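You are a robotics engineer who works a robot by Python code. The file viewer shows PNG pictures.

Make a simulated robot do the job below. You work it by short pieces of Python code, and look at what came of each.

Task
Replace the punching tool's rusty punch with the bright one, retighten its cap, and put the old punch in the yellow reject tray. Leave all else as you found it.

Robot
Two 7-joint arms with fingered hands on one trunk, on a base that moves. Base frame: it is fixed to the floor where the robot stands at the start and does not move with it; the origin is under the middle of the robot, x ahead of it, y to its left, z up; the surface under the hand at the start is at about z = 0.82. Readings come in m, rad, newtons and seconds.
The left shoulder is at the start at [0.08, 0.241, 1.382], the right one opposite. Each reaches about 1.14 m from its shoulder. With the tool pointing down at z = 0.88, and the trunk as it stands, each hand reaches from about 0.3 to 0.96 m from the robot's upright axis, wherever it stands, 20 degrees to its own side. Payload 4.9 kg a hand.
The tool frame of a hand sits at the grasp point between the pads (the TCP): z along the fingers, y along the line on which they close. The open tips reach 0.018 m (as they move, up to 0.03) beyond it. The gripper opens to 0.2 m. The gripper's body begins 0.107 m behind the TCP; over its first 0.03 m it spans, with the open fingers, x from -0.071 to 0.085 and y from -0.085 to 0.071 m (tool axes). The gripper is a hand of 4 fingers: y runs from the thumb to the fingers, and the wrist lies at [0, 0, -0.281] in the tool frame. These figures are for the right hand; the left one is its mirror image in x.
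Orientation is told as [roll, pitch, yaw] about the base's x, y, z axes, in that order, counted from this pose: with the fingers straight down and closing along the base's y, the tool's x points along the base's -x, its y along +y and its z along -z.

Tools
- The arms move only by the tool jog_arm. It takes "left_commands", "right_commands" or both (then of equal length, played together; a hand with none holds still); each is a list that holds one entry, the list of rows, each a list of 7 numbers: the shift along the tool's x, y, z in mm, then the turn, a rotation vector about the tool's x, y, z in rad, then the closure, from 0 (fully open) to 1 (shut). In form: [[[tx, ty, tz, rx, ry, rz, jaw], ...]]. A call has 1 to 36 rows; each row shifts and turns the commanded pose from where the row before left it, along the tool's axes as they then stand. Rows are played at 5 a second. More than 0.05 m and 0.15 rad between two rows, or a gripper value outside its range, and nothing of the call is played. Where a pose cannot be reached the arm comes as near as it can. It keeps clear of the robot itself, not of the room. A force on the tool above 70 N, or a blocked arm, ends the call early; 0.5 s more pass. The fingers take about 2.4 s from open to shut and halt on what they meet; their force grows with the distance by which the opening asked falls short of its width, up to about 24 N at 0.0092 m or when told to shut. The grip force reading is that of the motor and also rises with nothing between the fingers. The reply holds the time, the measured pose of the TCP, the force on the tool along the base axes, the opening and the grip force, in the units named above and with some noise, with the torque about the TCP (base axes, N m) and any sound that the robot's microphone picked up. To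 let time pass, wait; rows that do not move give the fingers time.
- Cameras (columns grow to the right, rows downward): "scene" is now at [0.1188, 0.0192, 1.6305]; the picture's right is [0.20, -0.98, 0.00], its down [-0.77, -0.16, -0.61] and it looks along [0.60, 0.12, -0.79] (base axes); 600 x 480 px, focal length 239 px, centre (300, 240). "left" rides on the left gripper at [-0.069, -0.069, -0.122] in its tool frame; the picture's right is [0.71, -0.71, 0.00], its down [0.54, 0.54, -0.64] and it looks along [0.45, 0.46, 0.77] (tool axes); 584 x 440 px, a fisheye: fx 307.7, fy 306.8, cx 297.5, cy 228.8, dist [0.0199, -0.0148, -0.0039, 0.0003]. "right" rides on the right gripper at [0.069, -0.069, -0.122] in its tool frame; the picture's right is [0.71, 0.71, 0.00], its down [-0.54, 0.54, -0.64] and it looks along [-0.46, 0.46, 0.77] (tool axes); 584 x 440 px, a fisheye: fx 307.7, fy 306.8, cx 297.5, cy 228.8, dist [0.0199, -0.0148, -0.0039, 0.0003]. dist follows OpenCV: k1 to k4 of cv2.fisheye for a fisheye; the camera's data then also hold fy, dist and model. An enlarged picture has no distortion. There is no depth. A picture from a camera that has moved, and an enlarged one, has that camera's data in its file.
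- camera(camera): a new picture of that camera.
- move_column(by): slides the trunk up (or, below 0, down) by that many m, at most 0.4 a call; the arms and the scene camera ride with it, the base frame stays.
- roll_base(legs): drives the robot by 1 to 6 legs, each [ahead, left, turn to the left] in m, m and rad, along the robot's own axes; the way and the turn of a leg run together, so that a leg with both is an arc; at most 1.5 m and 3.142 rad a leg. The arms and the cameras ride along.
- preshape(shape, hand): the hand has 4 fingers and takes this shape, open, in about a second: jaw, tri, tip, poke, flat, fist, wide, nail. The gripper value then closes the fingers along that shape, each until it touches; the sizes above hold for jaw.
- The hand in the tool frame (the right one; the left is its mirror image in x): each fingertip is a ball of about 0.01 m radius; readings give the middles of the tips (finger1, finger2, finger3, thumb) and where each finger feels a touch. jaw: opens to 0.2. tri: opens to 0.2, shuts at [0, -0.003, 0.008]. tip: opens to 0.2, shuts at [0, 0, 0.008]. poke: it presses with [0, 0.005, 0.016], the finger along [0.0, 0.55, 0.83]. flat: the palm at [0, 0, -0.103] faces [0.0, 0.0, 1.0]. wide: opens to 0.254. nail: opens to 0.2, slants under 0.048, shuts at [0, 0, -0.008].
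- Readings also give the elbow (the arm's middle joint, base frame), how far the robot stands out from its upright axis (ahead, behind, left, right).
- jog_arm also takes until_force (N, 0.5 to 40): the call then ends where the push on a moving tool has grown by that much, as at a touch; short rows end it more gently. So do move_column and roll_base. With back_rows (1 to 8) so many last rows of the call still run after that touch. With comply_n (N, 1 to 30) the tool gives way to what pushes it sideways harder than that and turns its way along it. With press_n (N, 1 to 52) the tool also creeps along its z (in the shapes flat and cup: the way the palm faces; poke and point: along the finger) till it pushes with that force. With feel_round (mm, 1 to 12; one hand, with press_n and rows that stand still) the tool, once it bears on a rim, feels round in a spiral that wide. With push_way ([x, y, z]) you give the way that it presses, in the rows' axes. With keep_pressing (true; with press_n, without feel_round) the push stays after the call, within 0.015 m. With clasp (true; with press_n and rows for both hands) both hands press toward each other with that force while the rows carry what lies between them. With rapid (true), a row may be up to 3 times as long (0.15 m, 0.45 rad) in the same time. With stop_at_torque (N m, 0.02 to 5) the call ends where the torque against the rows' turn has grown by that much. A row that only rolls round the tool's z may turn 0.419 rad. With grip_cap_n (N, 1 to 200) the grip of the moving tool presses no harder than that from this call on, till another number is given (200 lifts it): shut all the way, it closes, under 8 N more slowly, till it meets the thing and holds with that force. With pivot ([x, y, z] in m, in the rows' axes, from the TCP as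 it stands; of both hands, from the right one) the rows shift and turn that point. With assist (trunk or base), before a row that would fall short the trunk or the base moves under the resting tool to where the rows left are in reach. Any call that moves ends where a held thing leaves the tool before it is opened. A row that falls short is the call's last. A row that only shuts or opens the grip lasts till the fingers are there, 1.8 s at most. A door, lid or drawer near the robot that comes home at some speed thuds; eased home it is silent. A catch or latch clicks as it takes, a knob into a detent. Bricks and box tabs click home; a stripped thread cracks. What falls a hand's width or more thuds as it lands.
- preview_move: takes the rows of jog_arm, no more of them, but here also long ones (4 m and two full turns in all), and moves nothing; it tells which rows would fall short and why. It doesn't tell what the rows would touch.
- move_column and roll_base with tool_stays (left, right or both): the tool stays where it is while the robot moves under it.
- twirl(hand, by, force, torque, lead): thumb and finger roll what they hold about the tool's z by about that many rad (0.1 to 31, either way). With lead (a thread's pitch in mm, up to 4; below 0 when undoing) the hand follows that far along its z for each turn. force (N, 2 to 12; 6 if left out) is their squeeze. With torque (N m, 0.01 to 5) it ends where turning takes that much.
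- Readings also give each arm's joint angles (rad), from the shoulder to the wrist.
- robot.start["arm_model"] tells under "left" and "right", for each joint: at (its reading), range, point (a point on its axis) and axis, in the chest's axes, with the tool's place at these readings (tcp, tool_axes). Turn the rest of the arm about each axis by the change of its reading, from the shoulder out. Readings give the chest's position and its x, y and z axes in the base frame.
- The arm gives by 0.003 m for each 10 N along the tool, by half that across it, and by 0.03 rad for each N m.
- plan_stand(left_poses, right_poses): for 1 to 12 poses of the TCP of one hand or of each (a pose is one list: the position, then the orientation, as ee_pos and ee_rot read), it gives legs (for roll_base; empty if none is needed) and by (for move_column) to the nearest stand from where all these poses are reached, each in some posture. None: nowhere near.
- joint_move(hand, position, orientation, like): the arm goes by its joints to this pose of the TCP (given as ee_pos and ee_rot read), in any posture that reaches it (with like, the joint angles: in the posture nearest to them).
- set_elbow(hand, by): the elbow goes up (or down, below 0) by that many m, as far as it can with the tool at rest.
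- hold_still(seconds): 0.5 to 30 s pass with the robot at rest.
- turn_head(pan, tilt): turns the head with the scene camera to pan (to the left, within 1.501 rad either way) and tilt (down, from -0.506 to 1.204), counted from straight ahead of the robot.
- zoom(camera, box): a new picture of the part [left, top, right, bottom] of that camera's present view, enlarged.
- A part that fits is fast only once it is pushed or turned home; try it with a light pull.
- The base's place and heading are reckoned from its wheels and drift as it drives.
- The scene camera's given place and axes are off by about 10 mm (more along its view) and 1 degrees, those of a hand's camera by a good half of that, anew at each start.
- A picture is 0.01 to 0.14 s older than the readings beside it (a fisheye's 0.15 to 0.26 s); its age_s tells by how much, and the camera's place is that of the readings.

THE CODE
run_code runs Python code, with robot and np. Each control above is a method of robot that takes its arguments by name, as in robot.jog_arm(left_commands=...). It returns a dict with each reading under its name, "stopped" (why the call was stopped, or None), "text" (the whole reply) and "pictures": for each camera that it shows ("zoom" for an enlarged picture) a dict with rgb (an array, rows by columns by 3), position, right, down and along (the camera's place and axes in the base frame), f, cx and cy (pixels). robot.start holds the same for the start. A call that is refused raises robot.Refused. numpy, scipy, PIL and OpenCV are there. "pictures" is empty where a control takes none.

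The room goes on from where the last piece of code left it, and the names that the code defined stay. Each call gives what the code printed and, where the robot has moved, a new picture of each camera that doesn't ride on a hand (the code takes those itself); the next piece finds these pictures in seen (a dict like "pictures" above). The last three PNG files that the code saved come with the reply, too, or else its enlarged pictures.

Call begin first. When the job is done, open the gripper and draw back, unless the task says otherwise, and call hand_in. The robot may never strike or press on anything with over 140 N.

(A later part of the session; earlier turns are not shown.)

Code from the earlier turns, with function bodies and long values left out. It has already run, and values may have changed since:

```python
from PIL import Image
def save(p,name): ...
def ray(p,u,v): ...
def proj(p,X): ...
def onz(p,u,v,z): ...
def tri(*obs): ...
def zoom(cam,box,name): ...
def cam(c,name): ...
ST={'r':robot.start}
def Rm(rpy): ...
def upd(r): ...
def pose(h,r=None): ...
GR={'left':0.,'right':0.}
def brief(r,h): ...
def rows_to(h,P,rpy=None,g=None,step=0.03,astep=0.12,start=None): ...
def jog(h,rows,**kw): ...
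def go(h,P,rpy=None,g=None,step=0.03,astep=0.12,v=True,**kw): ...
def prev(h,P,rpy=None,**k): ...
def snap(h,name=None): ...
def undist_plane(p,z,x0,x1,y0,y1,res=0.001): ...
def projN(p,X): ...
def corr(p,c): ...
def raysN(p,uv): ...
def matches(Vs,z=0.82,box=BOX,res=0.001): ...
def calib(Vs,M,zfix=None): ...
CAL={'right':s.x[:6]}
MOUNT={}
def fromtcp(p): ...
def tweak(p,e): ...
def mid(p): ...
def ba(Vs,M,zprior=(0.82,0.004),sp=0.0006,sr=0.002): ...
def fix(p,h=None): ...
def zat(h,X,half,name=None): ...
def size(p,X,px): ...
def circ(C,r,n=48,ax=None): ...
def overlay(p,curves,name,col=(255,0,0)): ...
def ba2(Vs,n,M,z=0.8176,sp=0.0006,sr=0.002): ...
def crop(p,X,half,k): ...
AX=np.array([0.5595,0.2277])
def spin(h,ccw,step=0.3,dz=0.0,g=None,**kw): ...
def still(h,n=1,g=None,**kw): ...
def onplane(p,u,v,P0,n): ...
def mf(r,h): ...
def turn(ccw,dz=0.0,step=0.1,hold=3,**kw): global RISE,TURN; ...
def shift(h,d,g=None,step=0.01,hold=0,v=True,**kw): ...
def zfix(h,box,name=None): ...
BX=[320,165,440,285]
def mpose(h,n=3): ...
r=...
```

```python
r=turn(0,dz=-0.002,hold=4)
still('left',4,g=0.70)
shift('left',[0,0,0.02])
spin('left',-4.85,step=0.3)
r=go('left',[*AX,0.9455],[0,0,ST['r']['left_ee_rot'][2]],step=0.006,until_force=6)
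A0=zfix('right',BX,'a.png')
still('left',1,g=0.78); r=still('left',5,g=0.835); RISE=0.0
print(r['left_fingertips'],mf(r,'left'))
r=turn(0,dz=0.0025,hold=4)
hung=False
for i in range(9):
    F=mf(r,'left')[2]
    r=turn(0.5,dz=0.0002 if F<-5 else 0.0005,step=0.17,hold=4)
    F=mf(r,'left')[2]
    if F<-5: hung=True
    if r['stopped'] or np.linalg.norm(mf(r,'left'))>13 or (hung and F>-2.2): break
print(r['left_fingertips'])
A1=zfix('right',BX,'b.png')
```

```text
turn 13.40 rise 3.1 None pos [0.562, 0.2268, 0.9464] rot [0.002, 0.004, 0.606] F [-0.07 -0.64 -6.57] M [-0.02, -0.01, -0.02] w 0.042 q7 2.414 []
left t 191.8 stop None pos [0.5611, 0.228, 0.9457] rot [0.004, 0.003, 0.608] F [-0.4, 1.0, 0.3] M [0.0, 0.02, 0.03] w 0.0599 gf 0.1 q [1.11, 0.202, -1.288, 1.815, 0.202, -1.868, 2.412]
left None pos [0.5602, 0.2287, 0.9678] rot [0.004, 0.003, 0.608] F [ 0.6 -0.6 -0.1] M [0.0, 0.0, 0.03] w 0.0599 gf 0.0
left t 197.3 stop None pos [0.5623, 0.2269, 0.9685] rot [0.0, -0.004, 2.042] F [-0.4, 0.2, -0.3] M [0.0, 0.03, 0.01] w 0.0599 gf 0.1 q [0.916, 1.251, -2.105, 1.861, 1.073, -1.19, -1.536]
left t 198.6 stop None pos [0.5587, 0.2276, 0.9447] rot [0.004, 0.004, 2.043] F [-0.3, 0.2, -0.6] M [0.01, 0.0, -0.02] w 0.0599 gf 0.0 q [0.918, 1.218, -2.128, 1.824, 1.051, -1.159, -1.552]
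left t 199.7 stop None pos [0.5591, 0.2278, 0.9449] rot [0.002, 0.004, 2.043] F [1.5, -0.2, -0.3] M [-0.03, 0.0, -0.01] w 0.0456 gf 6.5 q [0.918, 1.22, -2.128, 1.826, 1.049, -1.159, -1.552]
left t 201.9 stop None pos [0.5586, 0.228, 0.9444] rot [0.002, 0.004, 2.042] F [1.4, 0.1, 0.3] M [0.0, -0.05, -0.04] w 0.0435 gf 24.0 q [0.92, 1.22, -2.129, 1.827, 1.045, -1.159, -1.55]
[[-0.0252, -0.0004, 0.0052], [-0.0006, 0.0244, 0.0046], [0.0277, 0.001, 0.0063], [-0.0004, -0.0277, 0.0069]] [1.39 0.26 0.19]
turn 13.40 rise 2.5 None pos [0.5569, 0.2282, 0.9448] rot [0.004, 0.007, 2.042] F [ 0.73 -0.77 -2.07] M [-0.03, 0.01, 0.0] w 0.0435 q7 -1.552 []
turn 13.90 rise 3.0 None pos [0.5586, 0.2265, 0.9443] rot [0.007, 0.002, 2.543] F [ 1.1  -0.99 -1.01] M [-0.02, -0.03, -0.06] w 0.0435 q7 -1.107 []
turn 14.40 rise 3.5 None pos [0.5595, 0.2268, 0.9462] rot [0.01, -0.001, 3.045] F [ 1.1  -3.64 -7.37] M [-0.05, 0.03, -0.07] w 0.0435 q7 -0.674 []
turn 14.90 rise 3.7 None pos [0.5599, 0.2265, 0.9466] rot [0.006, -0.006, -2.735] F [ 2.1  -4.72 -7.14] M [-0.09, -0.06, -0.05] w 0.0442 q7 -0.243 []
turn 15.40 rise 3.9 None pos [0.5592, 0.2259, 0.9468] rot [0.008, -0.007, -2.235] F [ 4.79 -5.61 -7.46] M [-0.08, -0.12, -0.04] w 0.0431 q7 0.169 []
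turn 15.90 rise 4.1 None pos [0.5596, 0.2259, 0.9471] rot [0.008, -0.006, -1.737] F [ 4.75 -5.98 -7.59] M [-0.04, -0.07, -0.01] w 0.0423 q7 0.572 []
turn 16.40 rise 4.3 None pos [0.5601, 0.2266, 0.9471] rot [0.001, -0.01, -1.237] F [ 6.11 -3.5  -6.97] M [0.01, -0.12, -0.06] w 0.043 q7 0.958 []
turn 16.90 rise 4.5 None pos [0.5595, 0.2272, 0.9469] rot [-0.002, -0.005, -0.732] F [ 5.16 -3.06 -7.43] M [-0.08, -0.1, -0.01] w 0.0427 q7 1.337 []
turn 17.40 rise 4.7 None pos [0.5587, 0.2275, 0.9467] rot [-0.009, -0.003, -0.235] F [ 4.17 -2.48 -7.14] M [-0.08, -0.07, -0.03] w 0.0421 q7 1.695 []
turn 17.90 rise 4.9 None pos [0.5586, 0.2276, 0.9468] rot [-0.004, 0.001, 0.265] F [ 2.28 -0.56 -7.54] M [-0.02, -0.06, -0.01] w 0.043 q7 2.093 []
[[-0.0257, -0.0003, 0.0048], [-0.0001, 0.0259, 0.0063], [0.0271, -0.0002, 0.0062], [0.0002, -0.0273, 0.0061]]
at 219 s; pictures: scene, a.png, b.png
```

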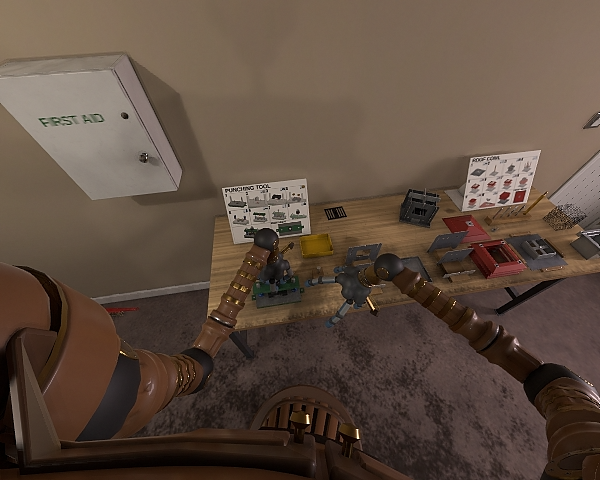

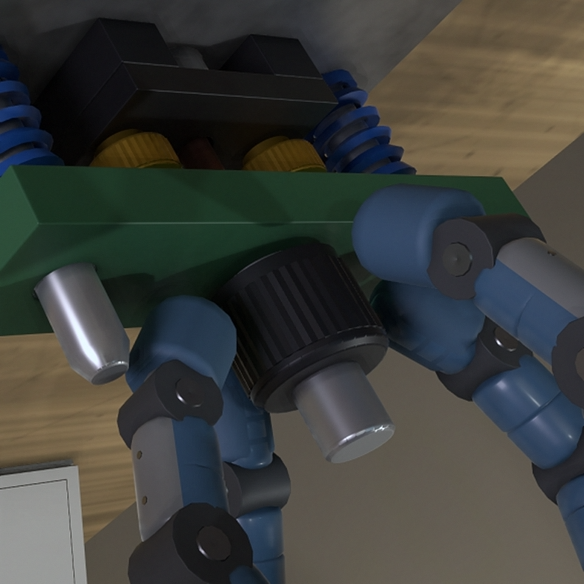

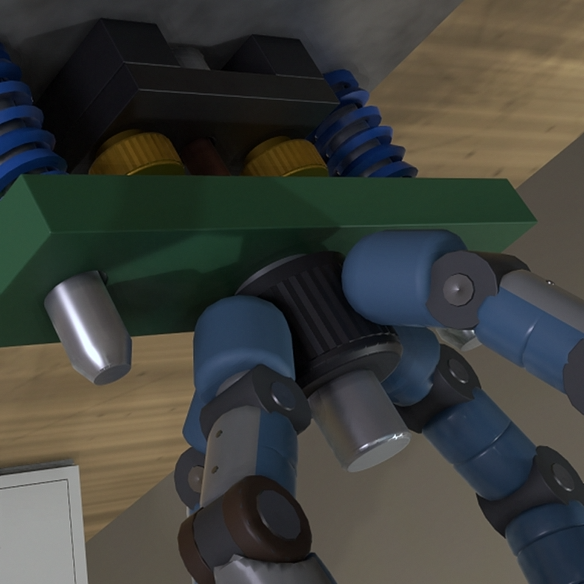

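```python
def regrip(back,z,g=0.835):
    still('left',4,g=0.70)
    shift('left',[0,0,0.02],v=False)
    spin('left',back,step=0.3)
    r=go('left',[*AXL,z],[0,0,ST['r']['left_ee_rot'][2]],step=0.006,until_force=6)
    A=zfix('right',BX,'a.png')
    still('left',1,g=0.78); r=still('left',5,g=g)
    print(r['left_fingertips'],mf(r,'left'))
    return A
def unscrew(n):
    global RISE
    RISE=0
    r=turn(0,dz=0.003,hold=4)
    hung=mf(r,'left')[2]<-5
    for i in range(n):
        F=mf(r,'left')[2]
        r=turn(0.5,dz=0.0002 if F<-5 else 0.0006,step=0.17,hold=4)
        F=mf(r,'left')[2]
        if F<-5: hung=True
        if r['stopped'] or np.linalg.norm(mf(r,'left'))>14 or (hung and F>-2.2): break
    print(r['left_fingertips'])
AXL=np.array([0.5600,0.2270])
r=turn(0,dz=-0.002,hold=4)
A0=regrip(-4.5,0.9465)
unscrew(9)
A1=zfix('right',BX,'b.png')
```

```text
turn 17.90 rise 2.9 None pos [0.5595, 0.2285, 0.9471] rot [-0.002, 0.001, 0.263] F [ 2.55  1.36 -6.54] M [0.02, -0.07, -0.01] w 0.0432 q7 2.091 []
left t 223.6 stop None pos [0.5596, 0.228, 0.9462] rot [-0.004, 0.003, 0.263] F [-0.2, -0.2, -0.2] M [0.01, -0.01, 0.02] w 0.0602 gf 0.0 q [1.169, 0.223, -1.365, 1.824, 0.232, -1.861, 2.089]
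left t 227.7 stop None pos [0.5577, 0.2303, 0.9669] rot [-0.001, 0.0, 2.037] F [-0.3, 0.2, 0.2] M [0.05, 0.01, 0.01] w 0.0602 gf 0.0 q [0.934, 1.234, -2.096, 1.868, 1.058, -1.206, -1.553]
left t 229.0 stop None pos [0.5609, 0.2256, 0.9482] rot [0.0, 0.001, 2.046] F [0.5, -0.8, 0.5] M [0.04, 0.01, 0.0] w 0.0602 gf 0.1 q [0.916, 1.213, -2.114, 1.827, 1.044, -1.178, -1.548]
left t 230.8 stop None pos [0.5608, 0.2258, 0.9484] rot [0.0, 0.001, 2.046] F [-0.5, -0.8, -0.5] M [0.03, 0.0, 0.05] w 0.0436 gf 0.0 q [0.916, 1.213, -2.114, 1.827, 1.044, -1.18, -1.548]
left t 233.4 stop None pos [0.5602, 0.2246, 0.9455] rot [0.0, 0.001, 2.047] F [0.1, 2.0, -2.4] M [0.01, 0.03, 0.06] w 0.0388 gf 15.9 q [0.913, 1.211, -2.112, 1.826, 1.044, -1.18, -1.546]
[[-0.0293, -0.0002, 0.0067], [0.0001, 0.0266, 0.0071], [0.0249, 0.0006, 0.006], [-0.0003, -0.0272, 0.0068]] [-0.2   1.1  -0.14]
turn 17.90 rise 3.0 None pos [0.5606, 0.2239, 0.9467] rot [0.0, 0.002, 2.047] F [ 0.27 -0.08 -3.7 ] M [-0.01, -0.01, 0.02] w 0.0389 q7 -1.546 []
turn 18.40 rise 3.6 None pos [0.5607, 0.2254, 0.9488] rot [0.007, 0.004, 2.544] F [ 0.88  0.22 -7.47] M [-0.04, -0.08, -0.02] w 0.0389 q7 -1.114 []
turn 18.90 rise 3.8 None pos [0.5619, 0.2263, 0.9502] rot [0.007, -0.002, 3.048] F [ 2.19  1.81 -7.1 ] M [0.02, -0.06, 0.0] w 0.0389 q7 -0.675 []
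turn 19.40 rise 4.0 None pos [0.5618, 0.2267, 0.9501] rot [0.002, 0.0, -2.74] F [ 1.31  3.55 -6.75] M [0.08, -0.06, -0.04] w 0.0389 q7 -0.253 []
turn 19.90 rise 4.2 None pos [0.5604, 0.2273, 0.9496] rot [0.002, 0.002, -2.235] F [ 0.39  4.17 -6.64] M [0.09, -0.02, -0.06] w 0.0385 q7 0.168 []
turn 20.40 rise 4.4 None pos [0.5602, 0.2274, 0.9495] rot [-0.004, -0.003, -1.74] F [-1.06  5.13 -6.47] M [0.09, 0.02, -0.09] w 0.0385 q7 0.564 []
turn 20.90 rise 4.6 None pos [0.56, 0.2275, 0.95] rot [-0.005, -0.002, -1.237] F [-1.06  4.29 -8.08] M [0.11, 0.02, -0.03] w 0.0383 q7 0.953 []
turn 21.40 rise 4.8 None pos [0.5595, 0.227, 0.9515] rot [-0.004, 0.003, -0.737] F [-2.48  3.88 -6.98] M [0.04, 0.1, -0.1] w 0.0387 q7 1.326 []
turn 21.90 rise 5.0 None pos [0.5597, 0.2262, 0.9515] rot [-0.003, 0.01, -0.24] F [-2.49  4.03 -7.14] M [0.08, 0.05, -0.03] w 0.0388 q7 1.695 []
turn 22.40 rise 5.2 None pos [0.5597, 0.2258, 0.9518] rot [-0.001, 0.009, 0.264] F [-1.53  2.94 -7.13] M [0.06, -0.01, -0.06] w 0.0389 q7 2.105 []
[[-0.0268, 0.0002, 0.0069], [0.0, 0.0273, 0.0071], [0.0256, 0.0009, 0.0062], [0.0005, -0.0254, 0.0068]]
at 249 s; pictures: scene, a.png, b.png
```

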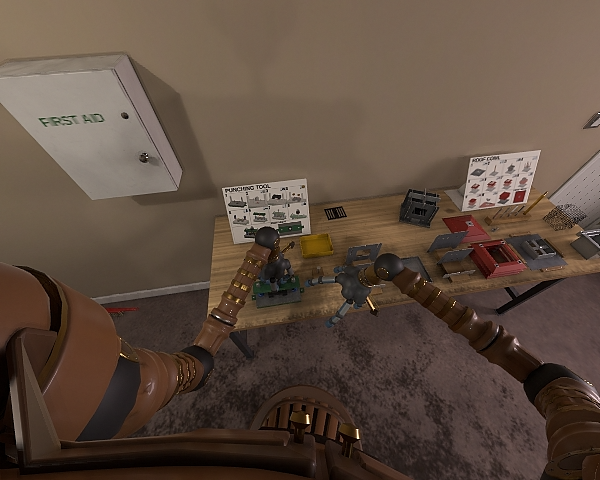

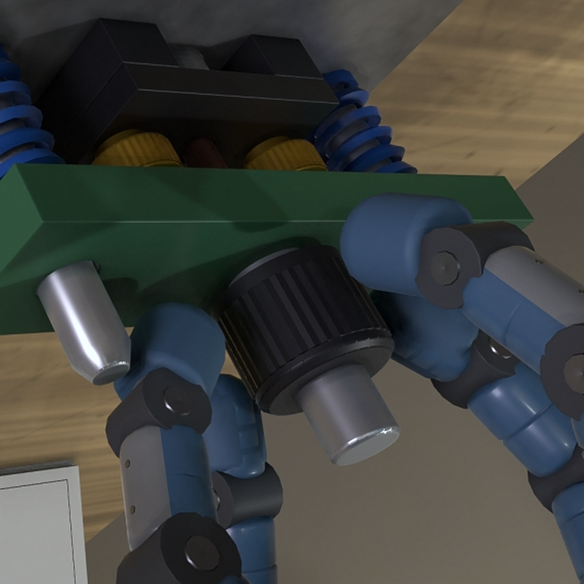

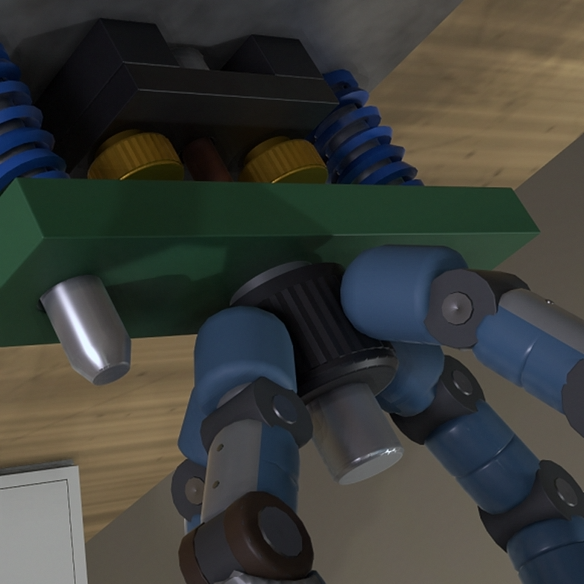

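```python
for i in range(4):
    r=turn(0,dz=-0.0015,hold=4)
    if mf(r,'left')[2]>-3: break
A0=regrip(-4.5,0.947)
unscrew(9)
A1=zfix('right',BX,'b.png')
```

```text
turn 22.40 rise 3.7 None pos [0.5597, 0.2257, 0.9511] rot [-0.001, 0.009, 0.264] F [-1.85  2.66 -6.18] M [0.07, 0.03, -0.01] w 0.0389 q7 2.105 []
turn 22.40 rise 2.2 None pos [0.5606, 0.2257, 0.9491] rot [0.001, 0.009, 0.264] F [-1.86  2.92 -5.39] M [0.06, 0.07, -0.08] w 0.039 q7 2.103 []
turn 22.40 rise 0.7 None pos [0.5604, 0.2255, 0.9488] rot [-0.001, 0.009, 0.264] F [-1.86  1.96 -5.55] M [0.05, 0.05, -0.05] w 0.039 q7 2.098 []
turn 22.40 rise -0.8 None pos [0.5603, 0.2249, 0.9471] rot [-0.001, 0.009, 0.264] F [-3.09  2.99 -3.78] M [0.05, 0.03, -0.01] w 0.0395 q7 2.1 []
left t 256.0 stop None pos [0.5607, 0.2257, 0.9465] rot [-0.002, 0.007, 0.262] F [-0.5, 0.7, 0.2] M [-0.02, 0.0, -0.03] w 0.0608 gf 0.1 q [1.141, 0.22, -1.335, 1.82, 0.23, -1.866, 2.089]
left t 260.2 stop None pos [0.5604, 0.2242, 0.9682] rot [0.0, -0.002, 2.039] F [0.3, 0.3, 0.7] M [0.0, 0.02, -0.01] w 0.0608 gf 0.1 q [0.932, 1.225, -2.082, 1.864, 1.059, -1.222, -1.557]
left t 262.1 stop None pos [0.5611, 0.2283, 0.9465] rot [0.003, 0.006, 2.047] F [-0.4, 0.3, -0.4] M [-0.02, 0.02, 0.03] w 0.0608 gf 0.0 q [0.937, 1.196, -2.1, 1.824, 1.042, -1.19, -1.574]
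left t 263.6 stop None pos [0.561, 0.228, 0.9463] rot [0.003, 0.008, 2.047] F [0.3, 0.5, 0.6] M [-0.01, -0.01, 0.01] w 0.0447 gf 0.1 q [0.935, 1.196, -2.1, 1.824, 1.04, -1.19, -1.573]
left t 266.2 stop None pos [0.5603, 0.2275, 0.9455] rot [0.006, 0.008, 2.046] F [-0.6, -0.7, -1.5] M [-0.02, 0.0, -0.01] w 0.039 gf 13.2 q [0.93, 1.204, -2.108, 1.824, 1.047, -1.178, -1.567]
[[-0.025, -0.0001, 0.0071], [-0.0007, 0.0259, 0.0067], [0.0267, 0.0002, 0.0071], [0.0004, -0.0276, 0.0077]] [ 0.12 -1.08 -0.24]
turn 22.40 rise 3.0 None pos [0.5598, 0.2281, 0.9479] rot [0.006, 0.006, 2.045] F [-0.84 -1.01 -6.91] M [-0.02, -0.02, -0.05] w 0.039 q7 -1.567 []
turn 22.90 rise 3.2 None pos [0.5593, 0.228, 0.9478] rot [0.005, 0.007, 2.542] F [-0.56 -1.74 -7.24] M [-0.03, 0.02, -0.02] w 0.039 q7 -1.127 []
turn 23.40 rise 3.4 None pos [0.5594, 0.2277, 0.9477] rot [0.01, -0.002, 3.04] F [-0.3  -1.92 -7.33] M [-0.01, 0.04, 0.0] w 0.039 q7 -0.7 []
turn 23.90 rise 3.6 None pos [0.5593, 0.2272, 0.9473] rot [0.009, 0.0, -2.74] F [-1.66 -1.68 -7.62] M [-0.06, 0.02, -0.02] w 0.039 q7 -0.269 []
turn 24.40 rise 3.8 None pos [0.5589, 0.227, 0.9474] rot [0.005, -0.003, -2.239] F [ 0.79 -2.69 -8.06] M [-0.07, 0.02, -0.01] w 0.0388 q7 0.141 []
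turn 24.90 rise 4.0 None pos [0.5597, 0.2272, 0.9478] rot [-0.001, -0.01, -1.742] F [ 0.4  -3.27 -7.9 ] M [-0.06, 0.0, -0.04] w 0.0387 q7 0.534 []
turn 25.40 rise 4.2 None pos [0.5589, 0.229, 0.9512] rot [-0.006, -0.002, -1.238] F [ 0.11  0.23 -2.28] M [-0.02, 0.02, 0.0] w 0.0381 q7 0.923 []
turn 25.90 rise 4.8 None pos [0.5596, 0.2278, 0.9523] rot [-0.012, -0.003, -0.741] F [ 0.09  0.23 -2.6 ] M [-0.03, -0.01, 0.0] w 0.0387 q7 1.297 []
turn 26.40 rise 5.4 None pos [0.5591, 0.2286, 0.9519] rot [-0.004, 0.002, -0.241] F [-0.28 -0.11 -2.11] M [-0.02, -0.03, -0.01] w 0.0387 q7 1.672 []
[[-0.026, -0.0015, 0.0073], [0.0004, 0.0262, 0.0063], [0.027, -0.0013, 0.0071], [0.0004, -0.0276, 0.0077]]
at 280 s; pictures: scene, a.png, b.png
```

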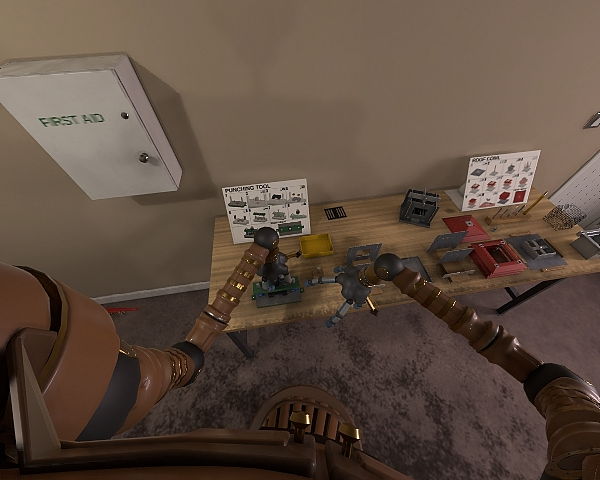

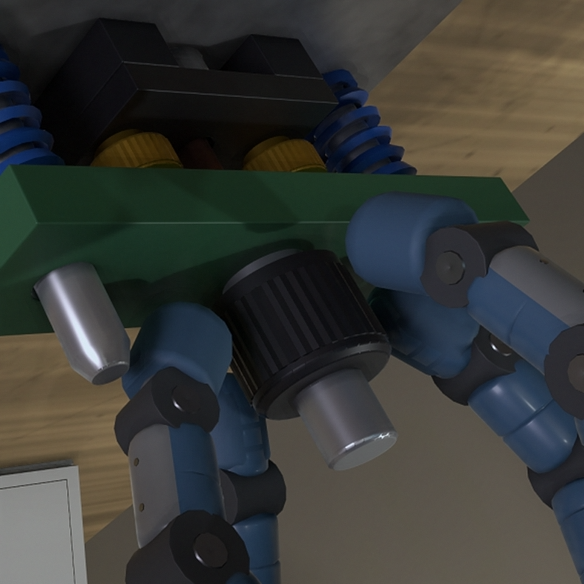

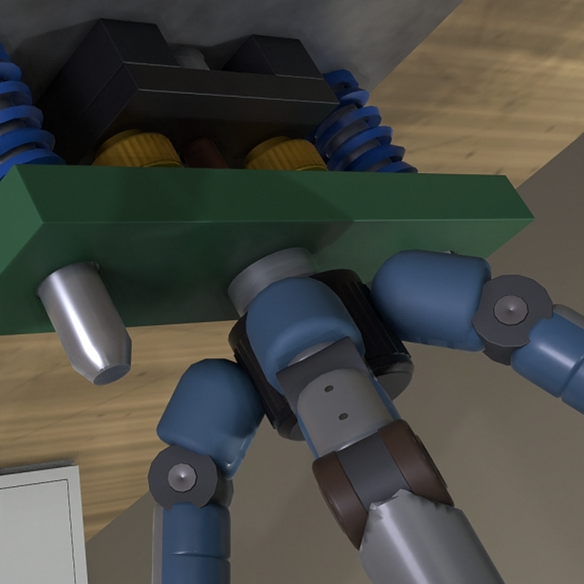

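```python
CAP_OFF=mpose('left'); print(CAP_OFF)
ZCAP0=zat('left',[*AX,0.95],100,'c.png')
for i in range(5):
    r=shift('left',[0,0,0.006],step=0.003,hold=2)
    if mf(r,'left')[2]<-5: break
else:
    r=shift('left',[0,0,0.04],step=0.008,hold=2)
A1=zfix('right',BX,'b.png')
snap('right','a.png');
```

```text
(array([0.5591, 0.2287, 0.9519]), array([-0.004,  0.002, -0.241]))
left None pos [0.5594, 0.228, 0.9579] rot [-0.004, 0.002, -0.241] F [ 0.21  0.02 -2.46] M [-0.01, -0.02, 0.0] w 0.0389 gf 14.0
left None pos [0.5591, 0.2275, 0.9642] rot [-0.004, 0.002, -0.241] F [-0.22  0.21 -2.15] M [0.03, 0.02, 0.05] w 0.0389 gf 14.2
left None pos [0.5595, 0.2286, 0.9697] rot [-0.004, 0.002, -0.241] F [ 0.46 -0.15 -2.74] M [0.02, 0.01, 0.03] w 0.0389 gf 14.7
left None pos [0.5595, 0.2279, 0.9767] rot [-0.004, 0.002, -0.241] F [-0.44  0.26 -1.86] M [0.03, 0.05, 0.0] w 0.0389 gf 14.5
left None pos [0.5604, 0.2291, 0.982] rot [-0.004, 0.002, -0.241] F [-0.12 -0.22 -2.05] M [0.0, 0.05, 0.03] w 0.0389 gf 13.9
left None pos [0.5593, 0.2283, 1.0221] rot [-0.004, 0.002, -0.241] F [ 0.12  0.29 -2.23] M [-0.01, 0.02, -0.03] w 0.0388 gf 14.6
at 290 s; pictures: scene, c.png, b.png, a.png
```

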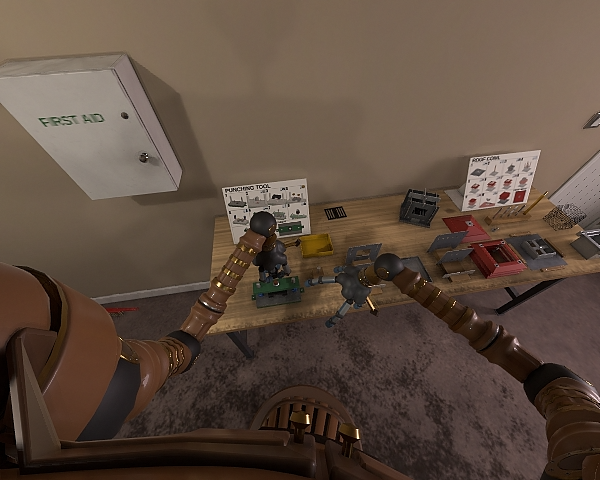

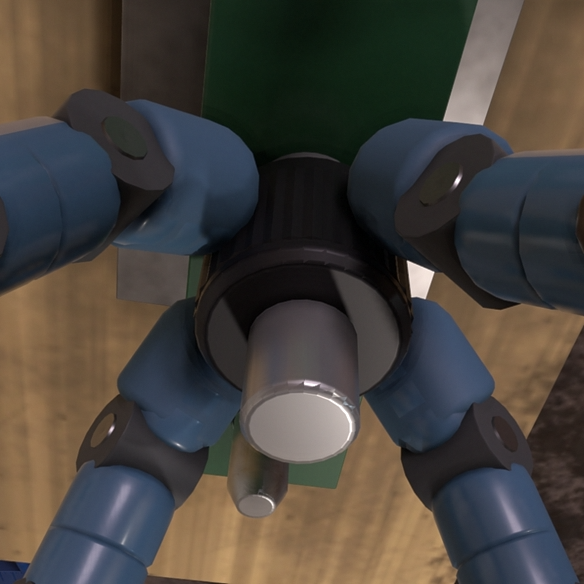

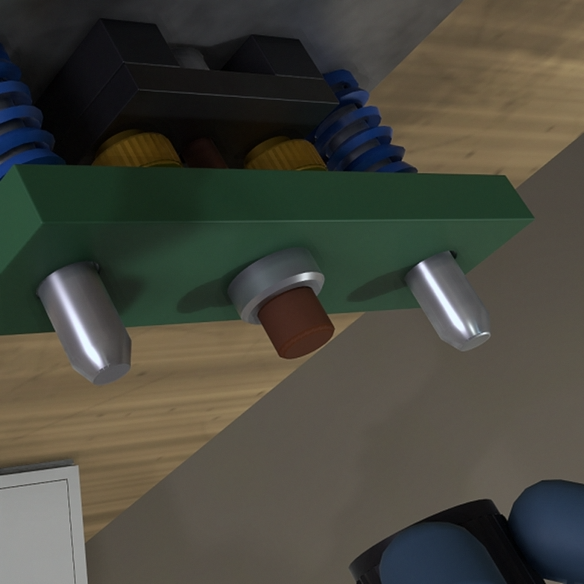

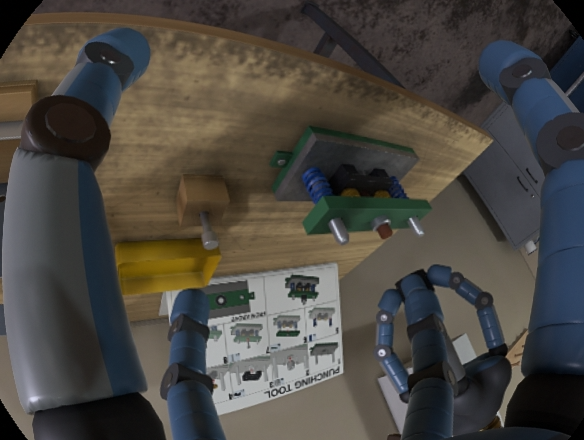

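```python
print('table corners',[onz(seen['scene'],*uv,0.82) for uv in [(207,333),(215,217)]])
AS=A1
r=shift('left',[0,0,0.04],step=0.01)
prev('left',[0.60,0.47,1.08],[0,0,-0.24])
r=go('left',[0.60,0.47,1.08],[-0.004,0.002,-0.241],step=0.02); print(r['left_elbow'])
r=go('right',[0.53,0.0,1.06],[0,0,0],g=0.6)
prev('right',[*AX,1.02],[0,0,0])
```

```text
table corners [array([0.3392, 0.4517, 0.82  ]), array([0.959 , 0.6882, 0.82  ])]
left None pos [0.559, 0.2283, 1.0622] rot [-0.002, 0.002, -0.241] F [-0.8  0.9 -1.8] M [-0.04, 0.01, 0.01] w 0.0387 gf 14.9
every row is in reach
left fingertips at the last pose, as now bent (base frame): [[0.625, 0.464, 1.071], [0.606, 0.496, 1.071], [0.574, 0.477, 1.071], [0.594, 0.444, 1.072]]
left t 294.5 stop None pos [0.6002, 0.4704, 1.0779] rot [-0.011, -0.001, -0.239] F [-0.6, 1.0, -1.9] M [0.03, -0.01, 0.02] w 0.039 gf 15.2 q [1.351, 0.937, -1.524, 1.778, 0.96, -1.724, 1.693]
[0.1986, 0.5869, 1.3188]
right t 296.1 stop None pos [0.5292, -0.002, 1.0595] rot [-0.003, -0.004, 0.003] F [-0.4, 0.4, -0.1] M [-0.02, 0.03, 0.04] w 0.1127 gf 0.1 q [0.569, 0.958, -1.695, 1.937, 0.949, -1.679, -0.202]
every row is in reach
right fingertips at the last pose, as now bent (base frame): [[0.501, 0.228, 1.012], [0.561, 0.288, 1.013], [0.621, 0.228, 1.012], [0.56, 0.157, 1.012]]
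at 296 s; pictures: scene
```

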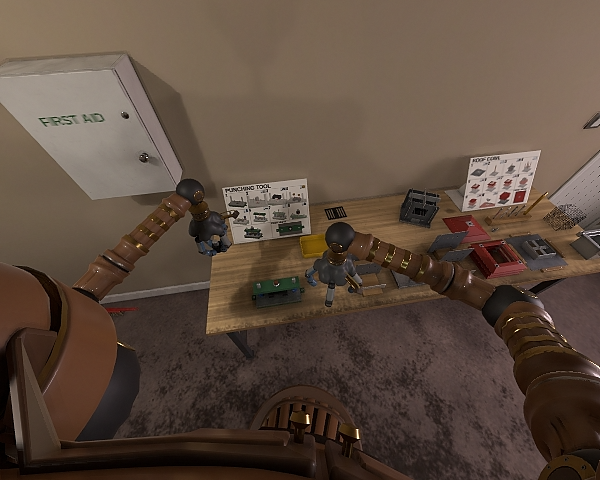

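```python
spin('left',-3.6,step=0.2)
YR=-0.42
r=go('right',[*AX,1.02],[0,0,YR],g=0.6); print(r['right_elbow'])
r=still('right',3)
snap('left','a.png')
snap('right','b.png')
ZP1=zat('right',[*AX,0.93],55,'c.png')
```

```text
left t 300.6 stop None pos [0.6, 0.4699, 1.0772] rot [0.01, 0.01, 2.444] F [0.2, -0.4, -1.2] M [0.04, -0.02, 0.0] w 0.0392 gf 15.1 q [1.292, 1.374, -1.894, 1.785, 1.306, -1.295, -1.709]
right t 302.8 stop None pos [0.5596, 0.2266, 1.0222] rot [0.002, 0.009, -0.429] F [0.4, 0.4, -1.0] M [0.0, 0.02, -0.01] w 0.0796 gf 0.0 q [-0.063, 0.937, -1.396, 1.374, 0.92, -1.585, 0.227]
[0.4399, -0.1783, 1.3249]
right t 303.6 stop None pos [0.5596, 0.2269, 1.0221] rot [0.003, 0.007, -0.428] F [0.6, 0.0, -0.2] M [0.01, -0.02, -0.03] w 0.0796 gf 0.0 q [-0.063, 0.937, -1.396, 1.374, 0.918, -1.583, 0.227]
at 305 s; pictures: scene, a.png, b.png, c.png
```

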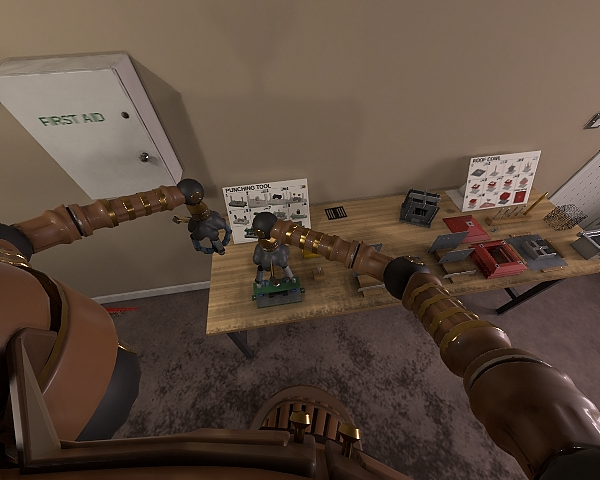

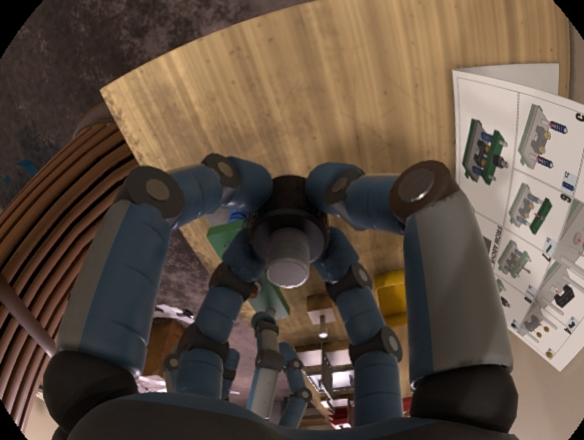

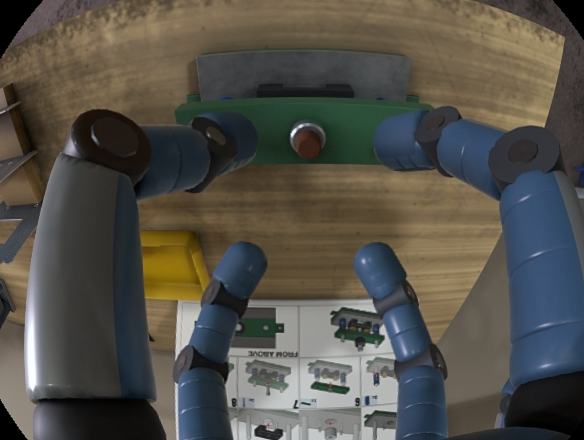

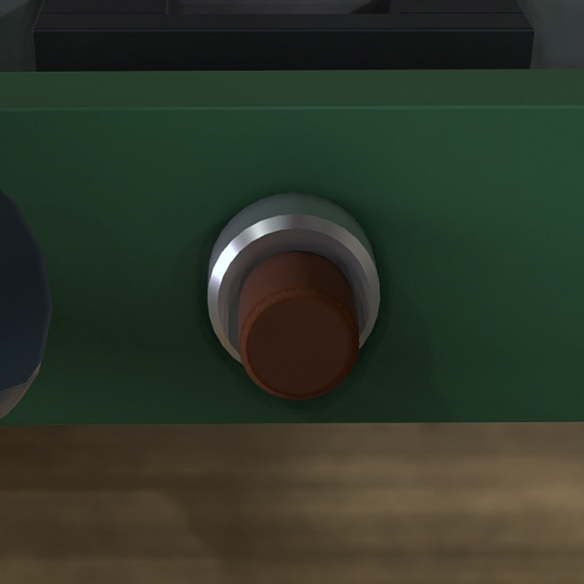

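```python
HT,e=tri((ZP1,299,344),(AS,305,340)); print('head top',HT,e,size(ZP1,HT,119))
NT,e=tri((ZP1,294,297),(AS,283,297)); print('neck top',NT,e,size(ZP1,NT,172),size(ZP1,NT,150))
model=[circ(HT-[0,0,0.0005],0.0085),circ(HT-[0,0,0.014],0.0085),circ(NT,0.013),circ([*NT[:2],0.917],0.013)]
Image.fromarray((255*(np.hstack([overlay(crop(z,NT,140,3),model,None) for z in (ZP1,AS)])/255.)**0.6).astype(np.uint8)).save('a.png')
```

```text
head top [0.5587 0.2282 0.9414] [0.0003, 0.0003] 0.01671631351155171
neck top [0.558  0.2277 0.9274] [0.0003, 0.0003] 0.02536224475659951 0.022118236706336784
at 305 s; pictures: a.png
```

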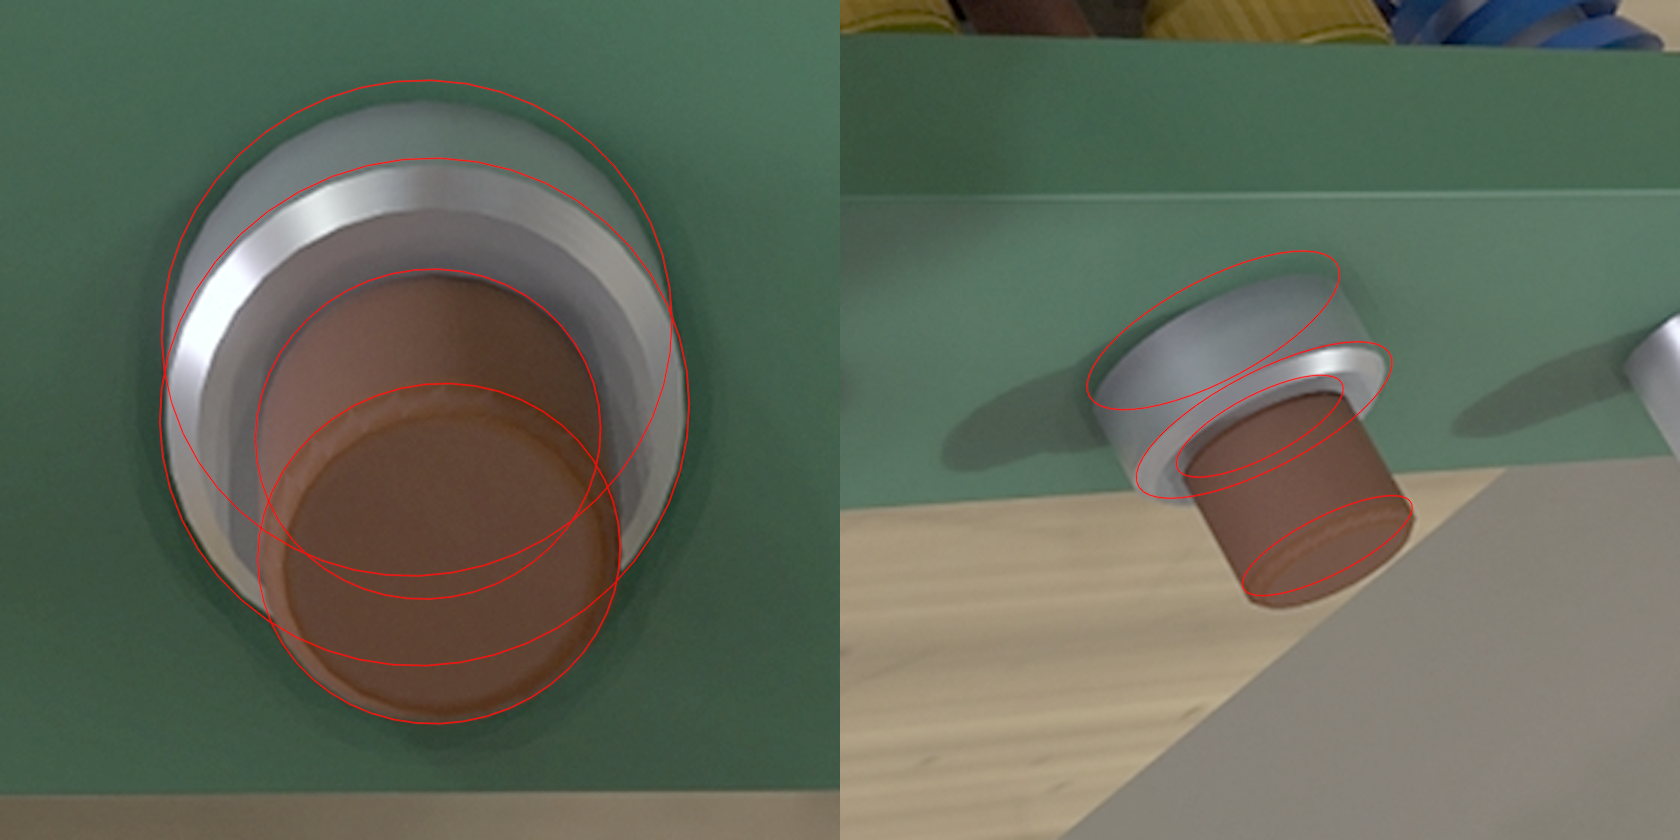

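```python
r=still('right',3,g=0.92); print(r['right_fingertips'],r.get('right_touch'))
zfix('right',[200,90,400,290],'a.png')
r=still('right',3,g=0.98); print(r['right_fingertips'],r.get('right_touch'))
zfix('right',[200,90,400,290],'b.png')
r=still('right',3,g=0.83); print(r['right_fingertips'],r.get('right_touch'))
spin('left',-0.45,step=0.15)
snap('left','c.png');
```

```text
right t 306.7 stop None pos [0.5588, 0.2266, 1.0219] rot [0.003, 0.007, -0.428] F [0.2, 0.2, 0.2] M [0.01, 0.01, 0.01] w 0.0148 gf 0.1 q [-0.063, 0.937, -1.396, 1.374, 0.918, -1.583, 0.227]
[[0.0176, 0.0005, 0.0083], [0.0001, 0.017, 0.0076], [-0.0173, 0.0001, 0.0071], [-0.0001, -0.0168, 0.0076]] None
right t 308.0 stop None pos [0.5588, 0.2266, 1.0219] rot [0.003, 0.007, -0.428] F [-0.1, -0.3, 0.4] M [-0.02, 0.0, 0.01] w 0.0074 gf 8.0 q [-0.063, 0.937, -1.396, 1.374, 0.918, -1.583, 0.227]
[[0.0115, 0.0001, 0.0077], [-0.0005, 0.0094, 0.0069], [-0.0116, 0.0003, 0.0085], [0.0, -0.0108, 0.0076]] None
right t 309.6 stop None pos [0.5588, 0.2266, 1.0219] rot [0.003, 0.007, -0.428] F [0.1, -0.2, 0.2] M [-0.01, -0.02, 0.01] w 0.0349 gf 0.1 q [-0.063, 0.937, -1.396, 1.374, 0.918, -1.583, 0.227]
[[0.0275, 0.0004, 0.008], [0.0001, 0.0268, 0.0082], [-0.027, -0.0001, 0.0084], [-0.0003, -0.0265, 0.0083]] None
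left t 310.8 stop None pos [0.5995, 0.4702, 1.0785] rot [0.003, 0.008, 1.998] F [-0.1, -0.1, -1.6] M [0.01, 0.01, 0.01] w 0.0388 gf 14.9 q [1.276, 1.41, -1.925, 1.791, 1.328, -1.26, -2.138]
at 311 s; pictures: scene, a.png, b.png, c.png
```

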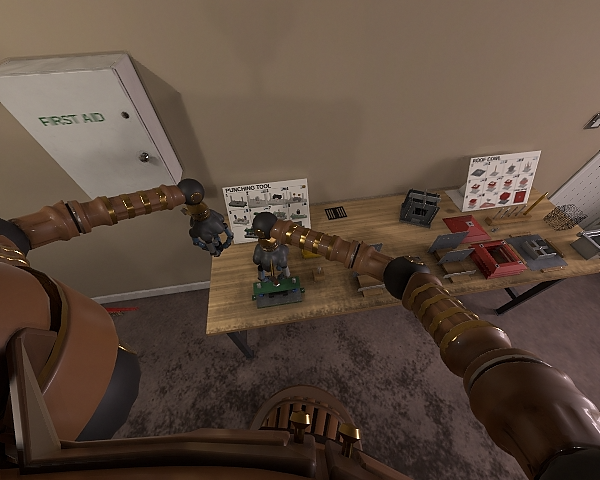

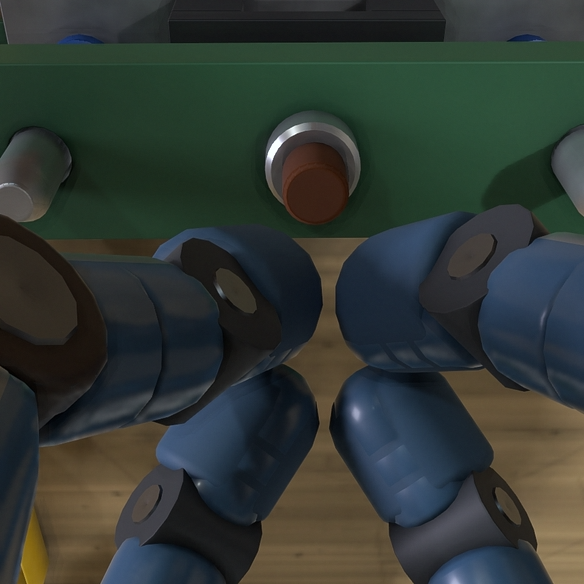

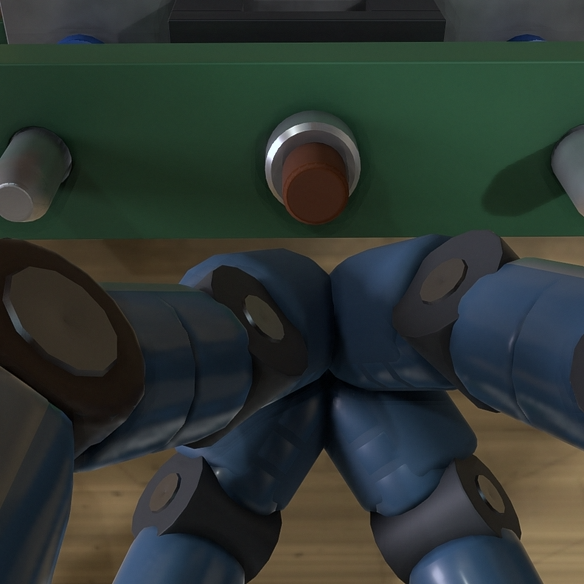

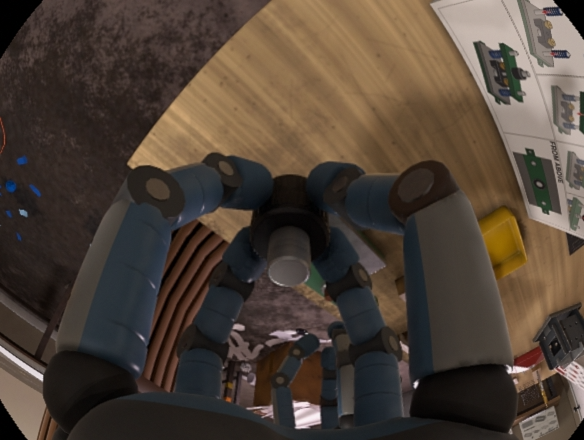

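```python
spin('left',0.72,step=0.15)
def camtool(h,z):
    # camera dict expressed in the tool frame (rigid, free of reading noise)
    q=dict(z); t,Rc=MOUNT[h]; q['position']=t; q['right'],q['down'],q['along']=Rc.T
    return corr(q,CAL[h])
GB=[240,90,380,230]
r=go('right',[0.5587,0.2282,0.975],[0,0,YR],step=0.015)
r=still('right',3)
z=zfix('right',GB); zt=camtool('right',z)
dz=pose('right')[0][2]-0.942
print(proj(camtool('right',zfix('right',[200,90,400,290])),[0,0,0.008]))
overlay(zt,[circ([0,0,dz],0.0083),circ([0,0,dz+0.014],0.0125)],'a.png')
LS=zat('left',[*AX,0.94],40,'b.png')
```

```text
left t 312.8 stop None pos [0.6005, 0.4715, 1.0779] rot [0.006, 0.004, 2.718] F [-0.1, 0.5, -2.1] M [0.03, 0.05, 0.0] w 0.0397 gf 17.2 q [1.293, 1.361, -1.881, 1.792, 1.292, -1.316, -1.429]
right t 314.1 stop None pos [0.5611, 0.2279, 0.9751] rot [-0.002, -0.005, -0.418] F [0.2, 0.0, -0.1] M [0.07, 0.0, 0.02] w 0.0349 gf 0.1 q [-0.094, 0.899, -1.41, 1.283, 0.878, -1.513, 0.187]
right t 315.2 stop None pos [0.5615, 0.228, 0.975] rot [0.0, -0.005, -0.418] F [-0.6, -0.2, -0.3] M [0.03, 0.02, 0.03] w 0.0349 gf 0.1 q [-0.094, 0.899, -1.41, 1.281, 0.878, -1.511, 0.187]
[324.0373 365.1344]
at 315 s; pictures: scene, a.png, b.png
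```

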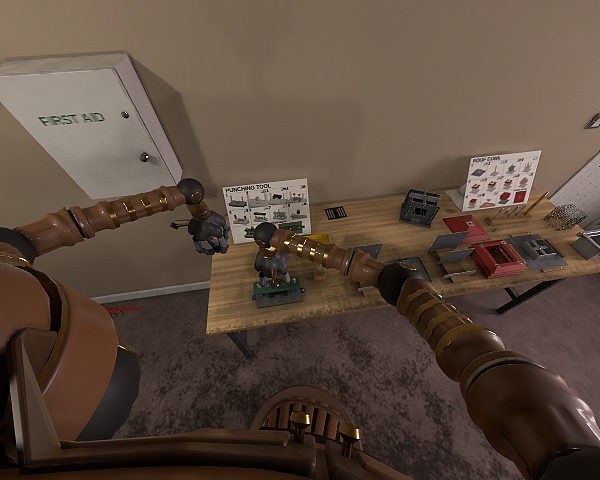

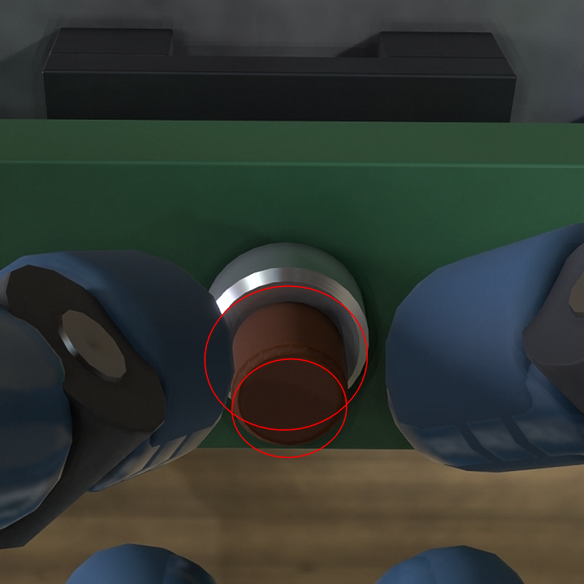

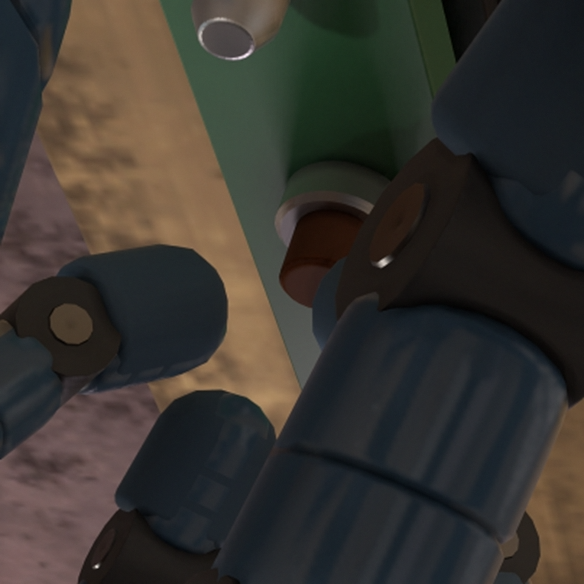

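```python
def tshift(h,t,rv=(0,0,0),g=None,step=0.01,hold=0,**kw):
    t=np.array(t,float); n=int(max(1,np.ceil(np.linalg.norm(t)/step),np.ceil(np.linalg.norm(rv)/0.1))); g=GR[h] if g is None else g
    r=jog(h,[[*map(float,t/n*1000),*[float(a)/n for a in rv],g]]*n+[[0,0,0,0,0,0,g]]*hold,**kw)
    print(h,r['stopped'],'pos',r[h+'_ee_pos'],'rot',r[h+'_ee_rot'],'F',mf(r,h),'M',r[h+'_moment'],'w',r[h+'_grip_width'],'gf',r[h+'_grip_force'])
    return r
X=onz(zt,289,394,dz); print(X)
tshift('right',[X[0],X[1],0.01],hold=2)
tshift('right',[0,0,0.0195],step=0.005,hold=3,until_force=5)
spin('left',0.08,step=0.15)
GB2=[245,150,375,280]
z=zfix('right',GB2); zt=camtool('right',z)
dz=pose('right')[0][2]-0.942
overlay(zt,[circ([0,0,dz],0.0083),circ([0,0,dz+0.014],0.0125)],'a.png')
LS=zat('left',[*AX,0.94],40,'b.png')
```

```text
[ 0.0018 -0.0019  0.033 ]
right None pos [0.5602, 0.2284, 0.9657] rot [-0.002, -0.005, -0.418] F [-0.32  0.09 -0.09] M [-0.01, -0.02, -0.01] w 0.0349 gf 0.1
right None pos [0.5585, 0.2285, 0.945] rot [-0.002, -0.005, -0.418] F [0.17 0.02 0.02] M [-0.01, 0.03, -0.02] w 0.0349 gf 0.1
left t 319.1 stop None pos [0.6008, 0.4718, 1.0777] rot [0.008, 0.001, 2.792] F [-0.1, -0.1, -2.7] M [0.01, 0.03, -0.05] w 0.0388 gf 14.5 q [1.295, 1.351, -1.874, 1.787, 1.288, -1.325, -1.36]
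at 319 s; pictures: scene, a.png, b.png
```

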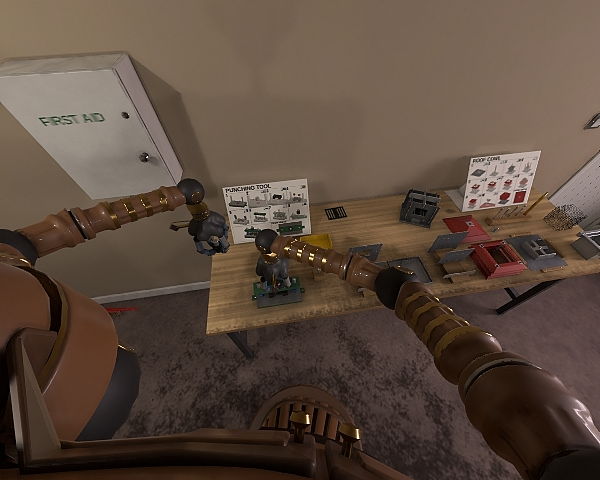

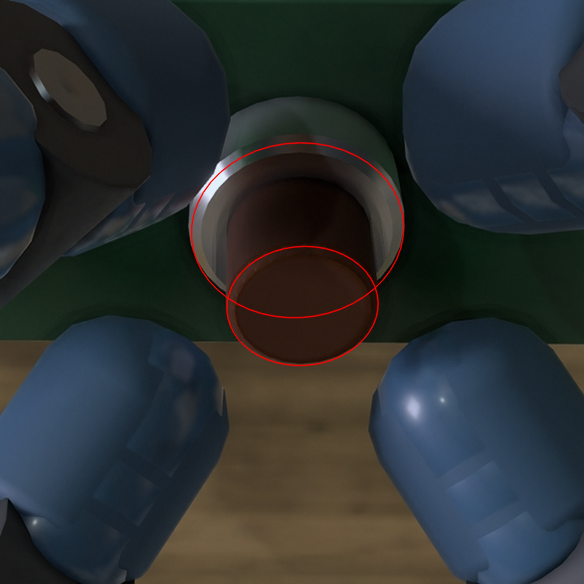

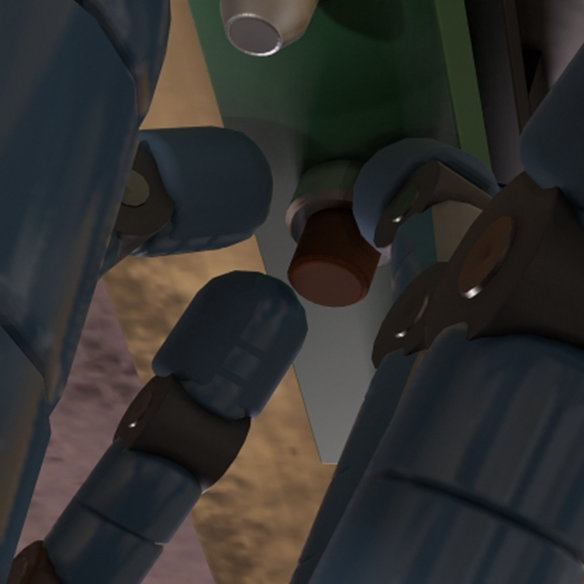

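```python
tshift('right',[0,0,0.001])
r=still('right',6,g=0.98,grip_cap_n=12); print(r['right_fingertips'],r.get('right_touch'),mf(r,'right'))
G_OLD=mpose('right',2); print(G_OLD)
zfix('right',GB2,'a.png')
for i in range(3):
    r=tshift('right',[0,0,-0.004],step=0.002,hold=3)
    if mf(r,'right')[2]<-4: break
print(r['right_fingertips'],r.get('right_touch'))
zfix('right',GB2,'b.png')
LS=zat('left',[*AX,0.94],40,'c.png')
```

```text
right None pos [0.5581, 0.2285, 0.9436] rot [-0.002, -0.005, -0.418] F [0.3 0.6 1.1] M [0.0, -0.01, -0.02] w 0.0349 gf 0.0
right t 322.1 stop None pos [0.5582, 0.2283, 0.9435] rot [-0.002, -0.005, -0.418] F [-0.8, -1.5, -0.4] M [-0.08, 0.03, -0.01] w 0.0114 gf 8.0 q [-0.108, 0.88, -1.429, 1.225, 0.866, -1.456, 0.171]
[[0.0155, 0.0007, 0.0081], [-0.0002, 0.0163, 0.0073], [-0.0169, -0.0002, 0.0081], [0.0002, -0.0145, 0.0076]] [[0.0078, 0.001, 0.0072], [0.0, 0.0088, 0.0077], [-0.0101, 0.0011, 0.0082], [-0.0008, -0.008, 0.0075]] [ 0.17 -0.28  0.04]
(array([0.5582, 0.2283, 0.9435]), array([-0.002, -0.005, -0.418]))
right None pos [0.5576, 0.2281, 0.9482] rot [-0.002, -0.005, -0.418] F [ 0.13 -2.18 -1.27] M [-0.1, 0.01, 0.0] w 0.012 gf 11.3
right None pos [0.5594, 0.2275, 0.9526] rot [-0.002, -0.005, -0.418] F [-0.78 -1.4  -0.62] M [0.01, 0.01, 0.0] w 0.012 gf 8.6
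right None pos [0.558, 0.2286, 0.9569] rot [-0.002, -0.005, -0.418] F [-0.43 -1.02 -0.49] M [-0.06, 0.02, 0.0] w 0.012 gf 8.6
[[0.0144, -0.0005, 0.0086], [-0.0002, 0.0163, 0.0086], [-0.0169, -0.0002, 0.0081], [-0.0003, -0.0145, 0.0082]] [[0.0073, 0.001, 0.0072], [-0.0012, 0.0093, 0.008], [-0.0105, 0.0011, 0.0076], [-0.0009, -0.0079, 0.0078]]
at 328 s; pictures: scene, a.png, b.png, c.png
```

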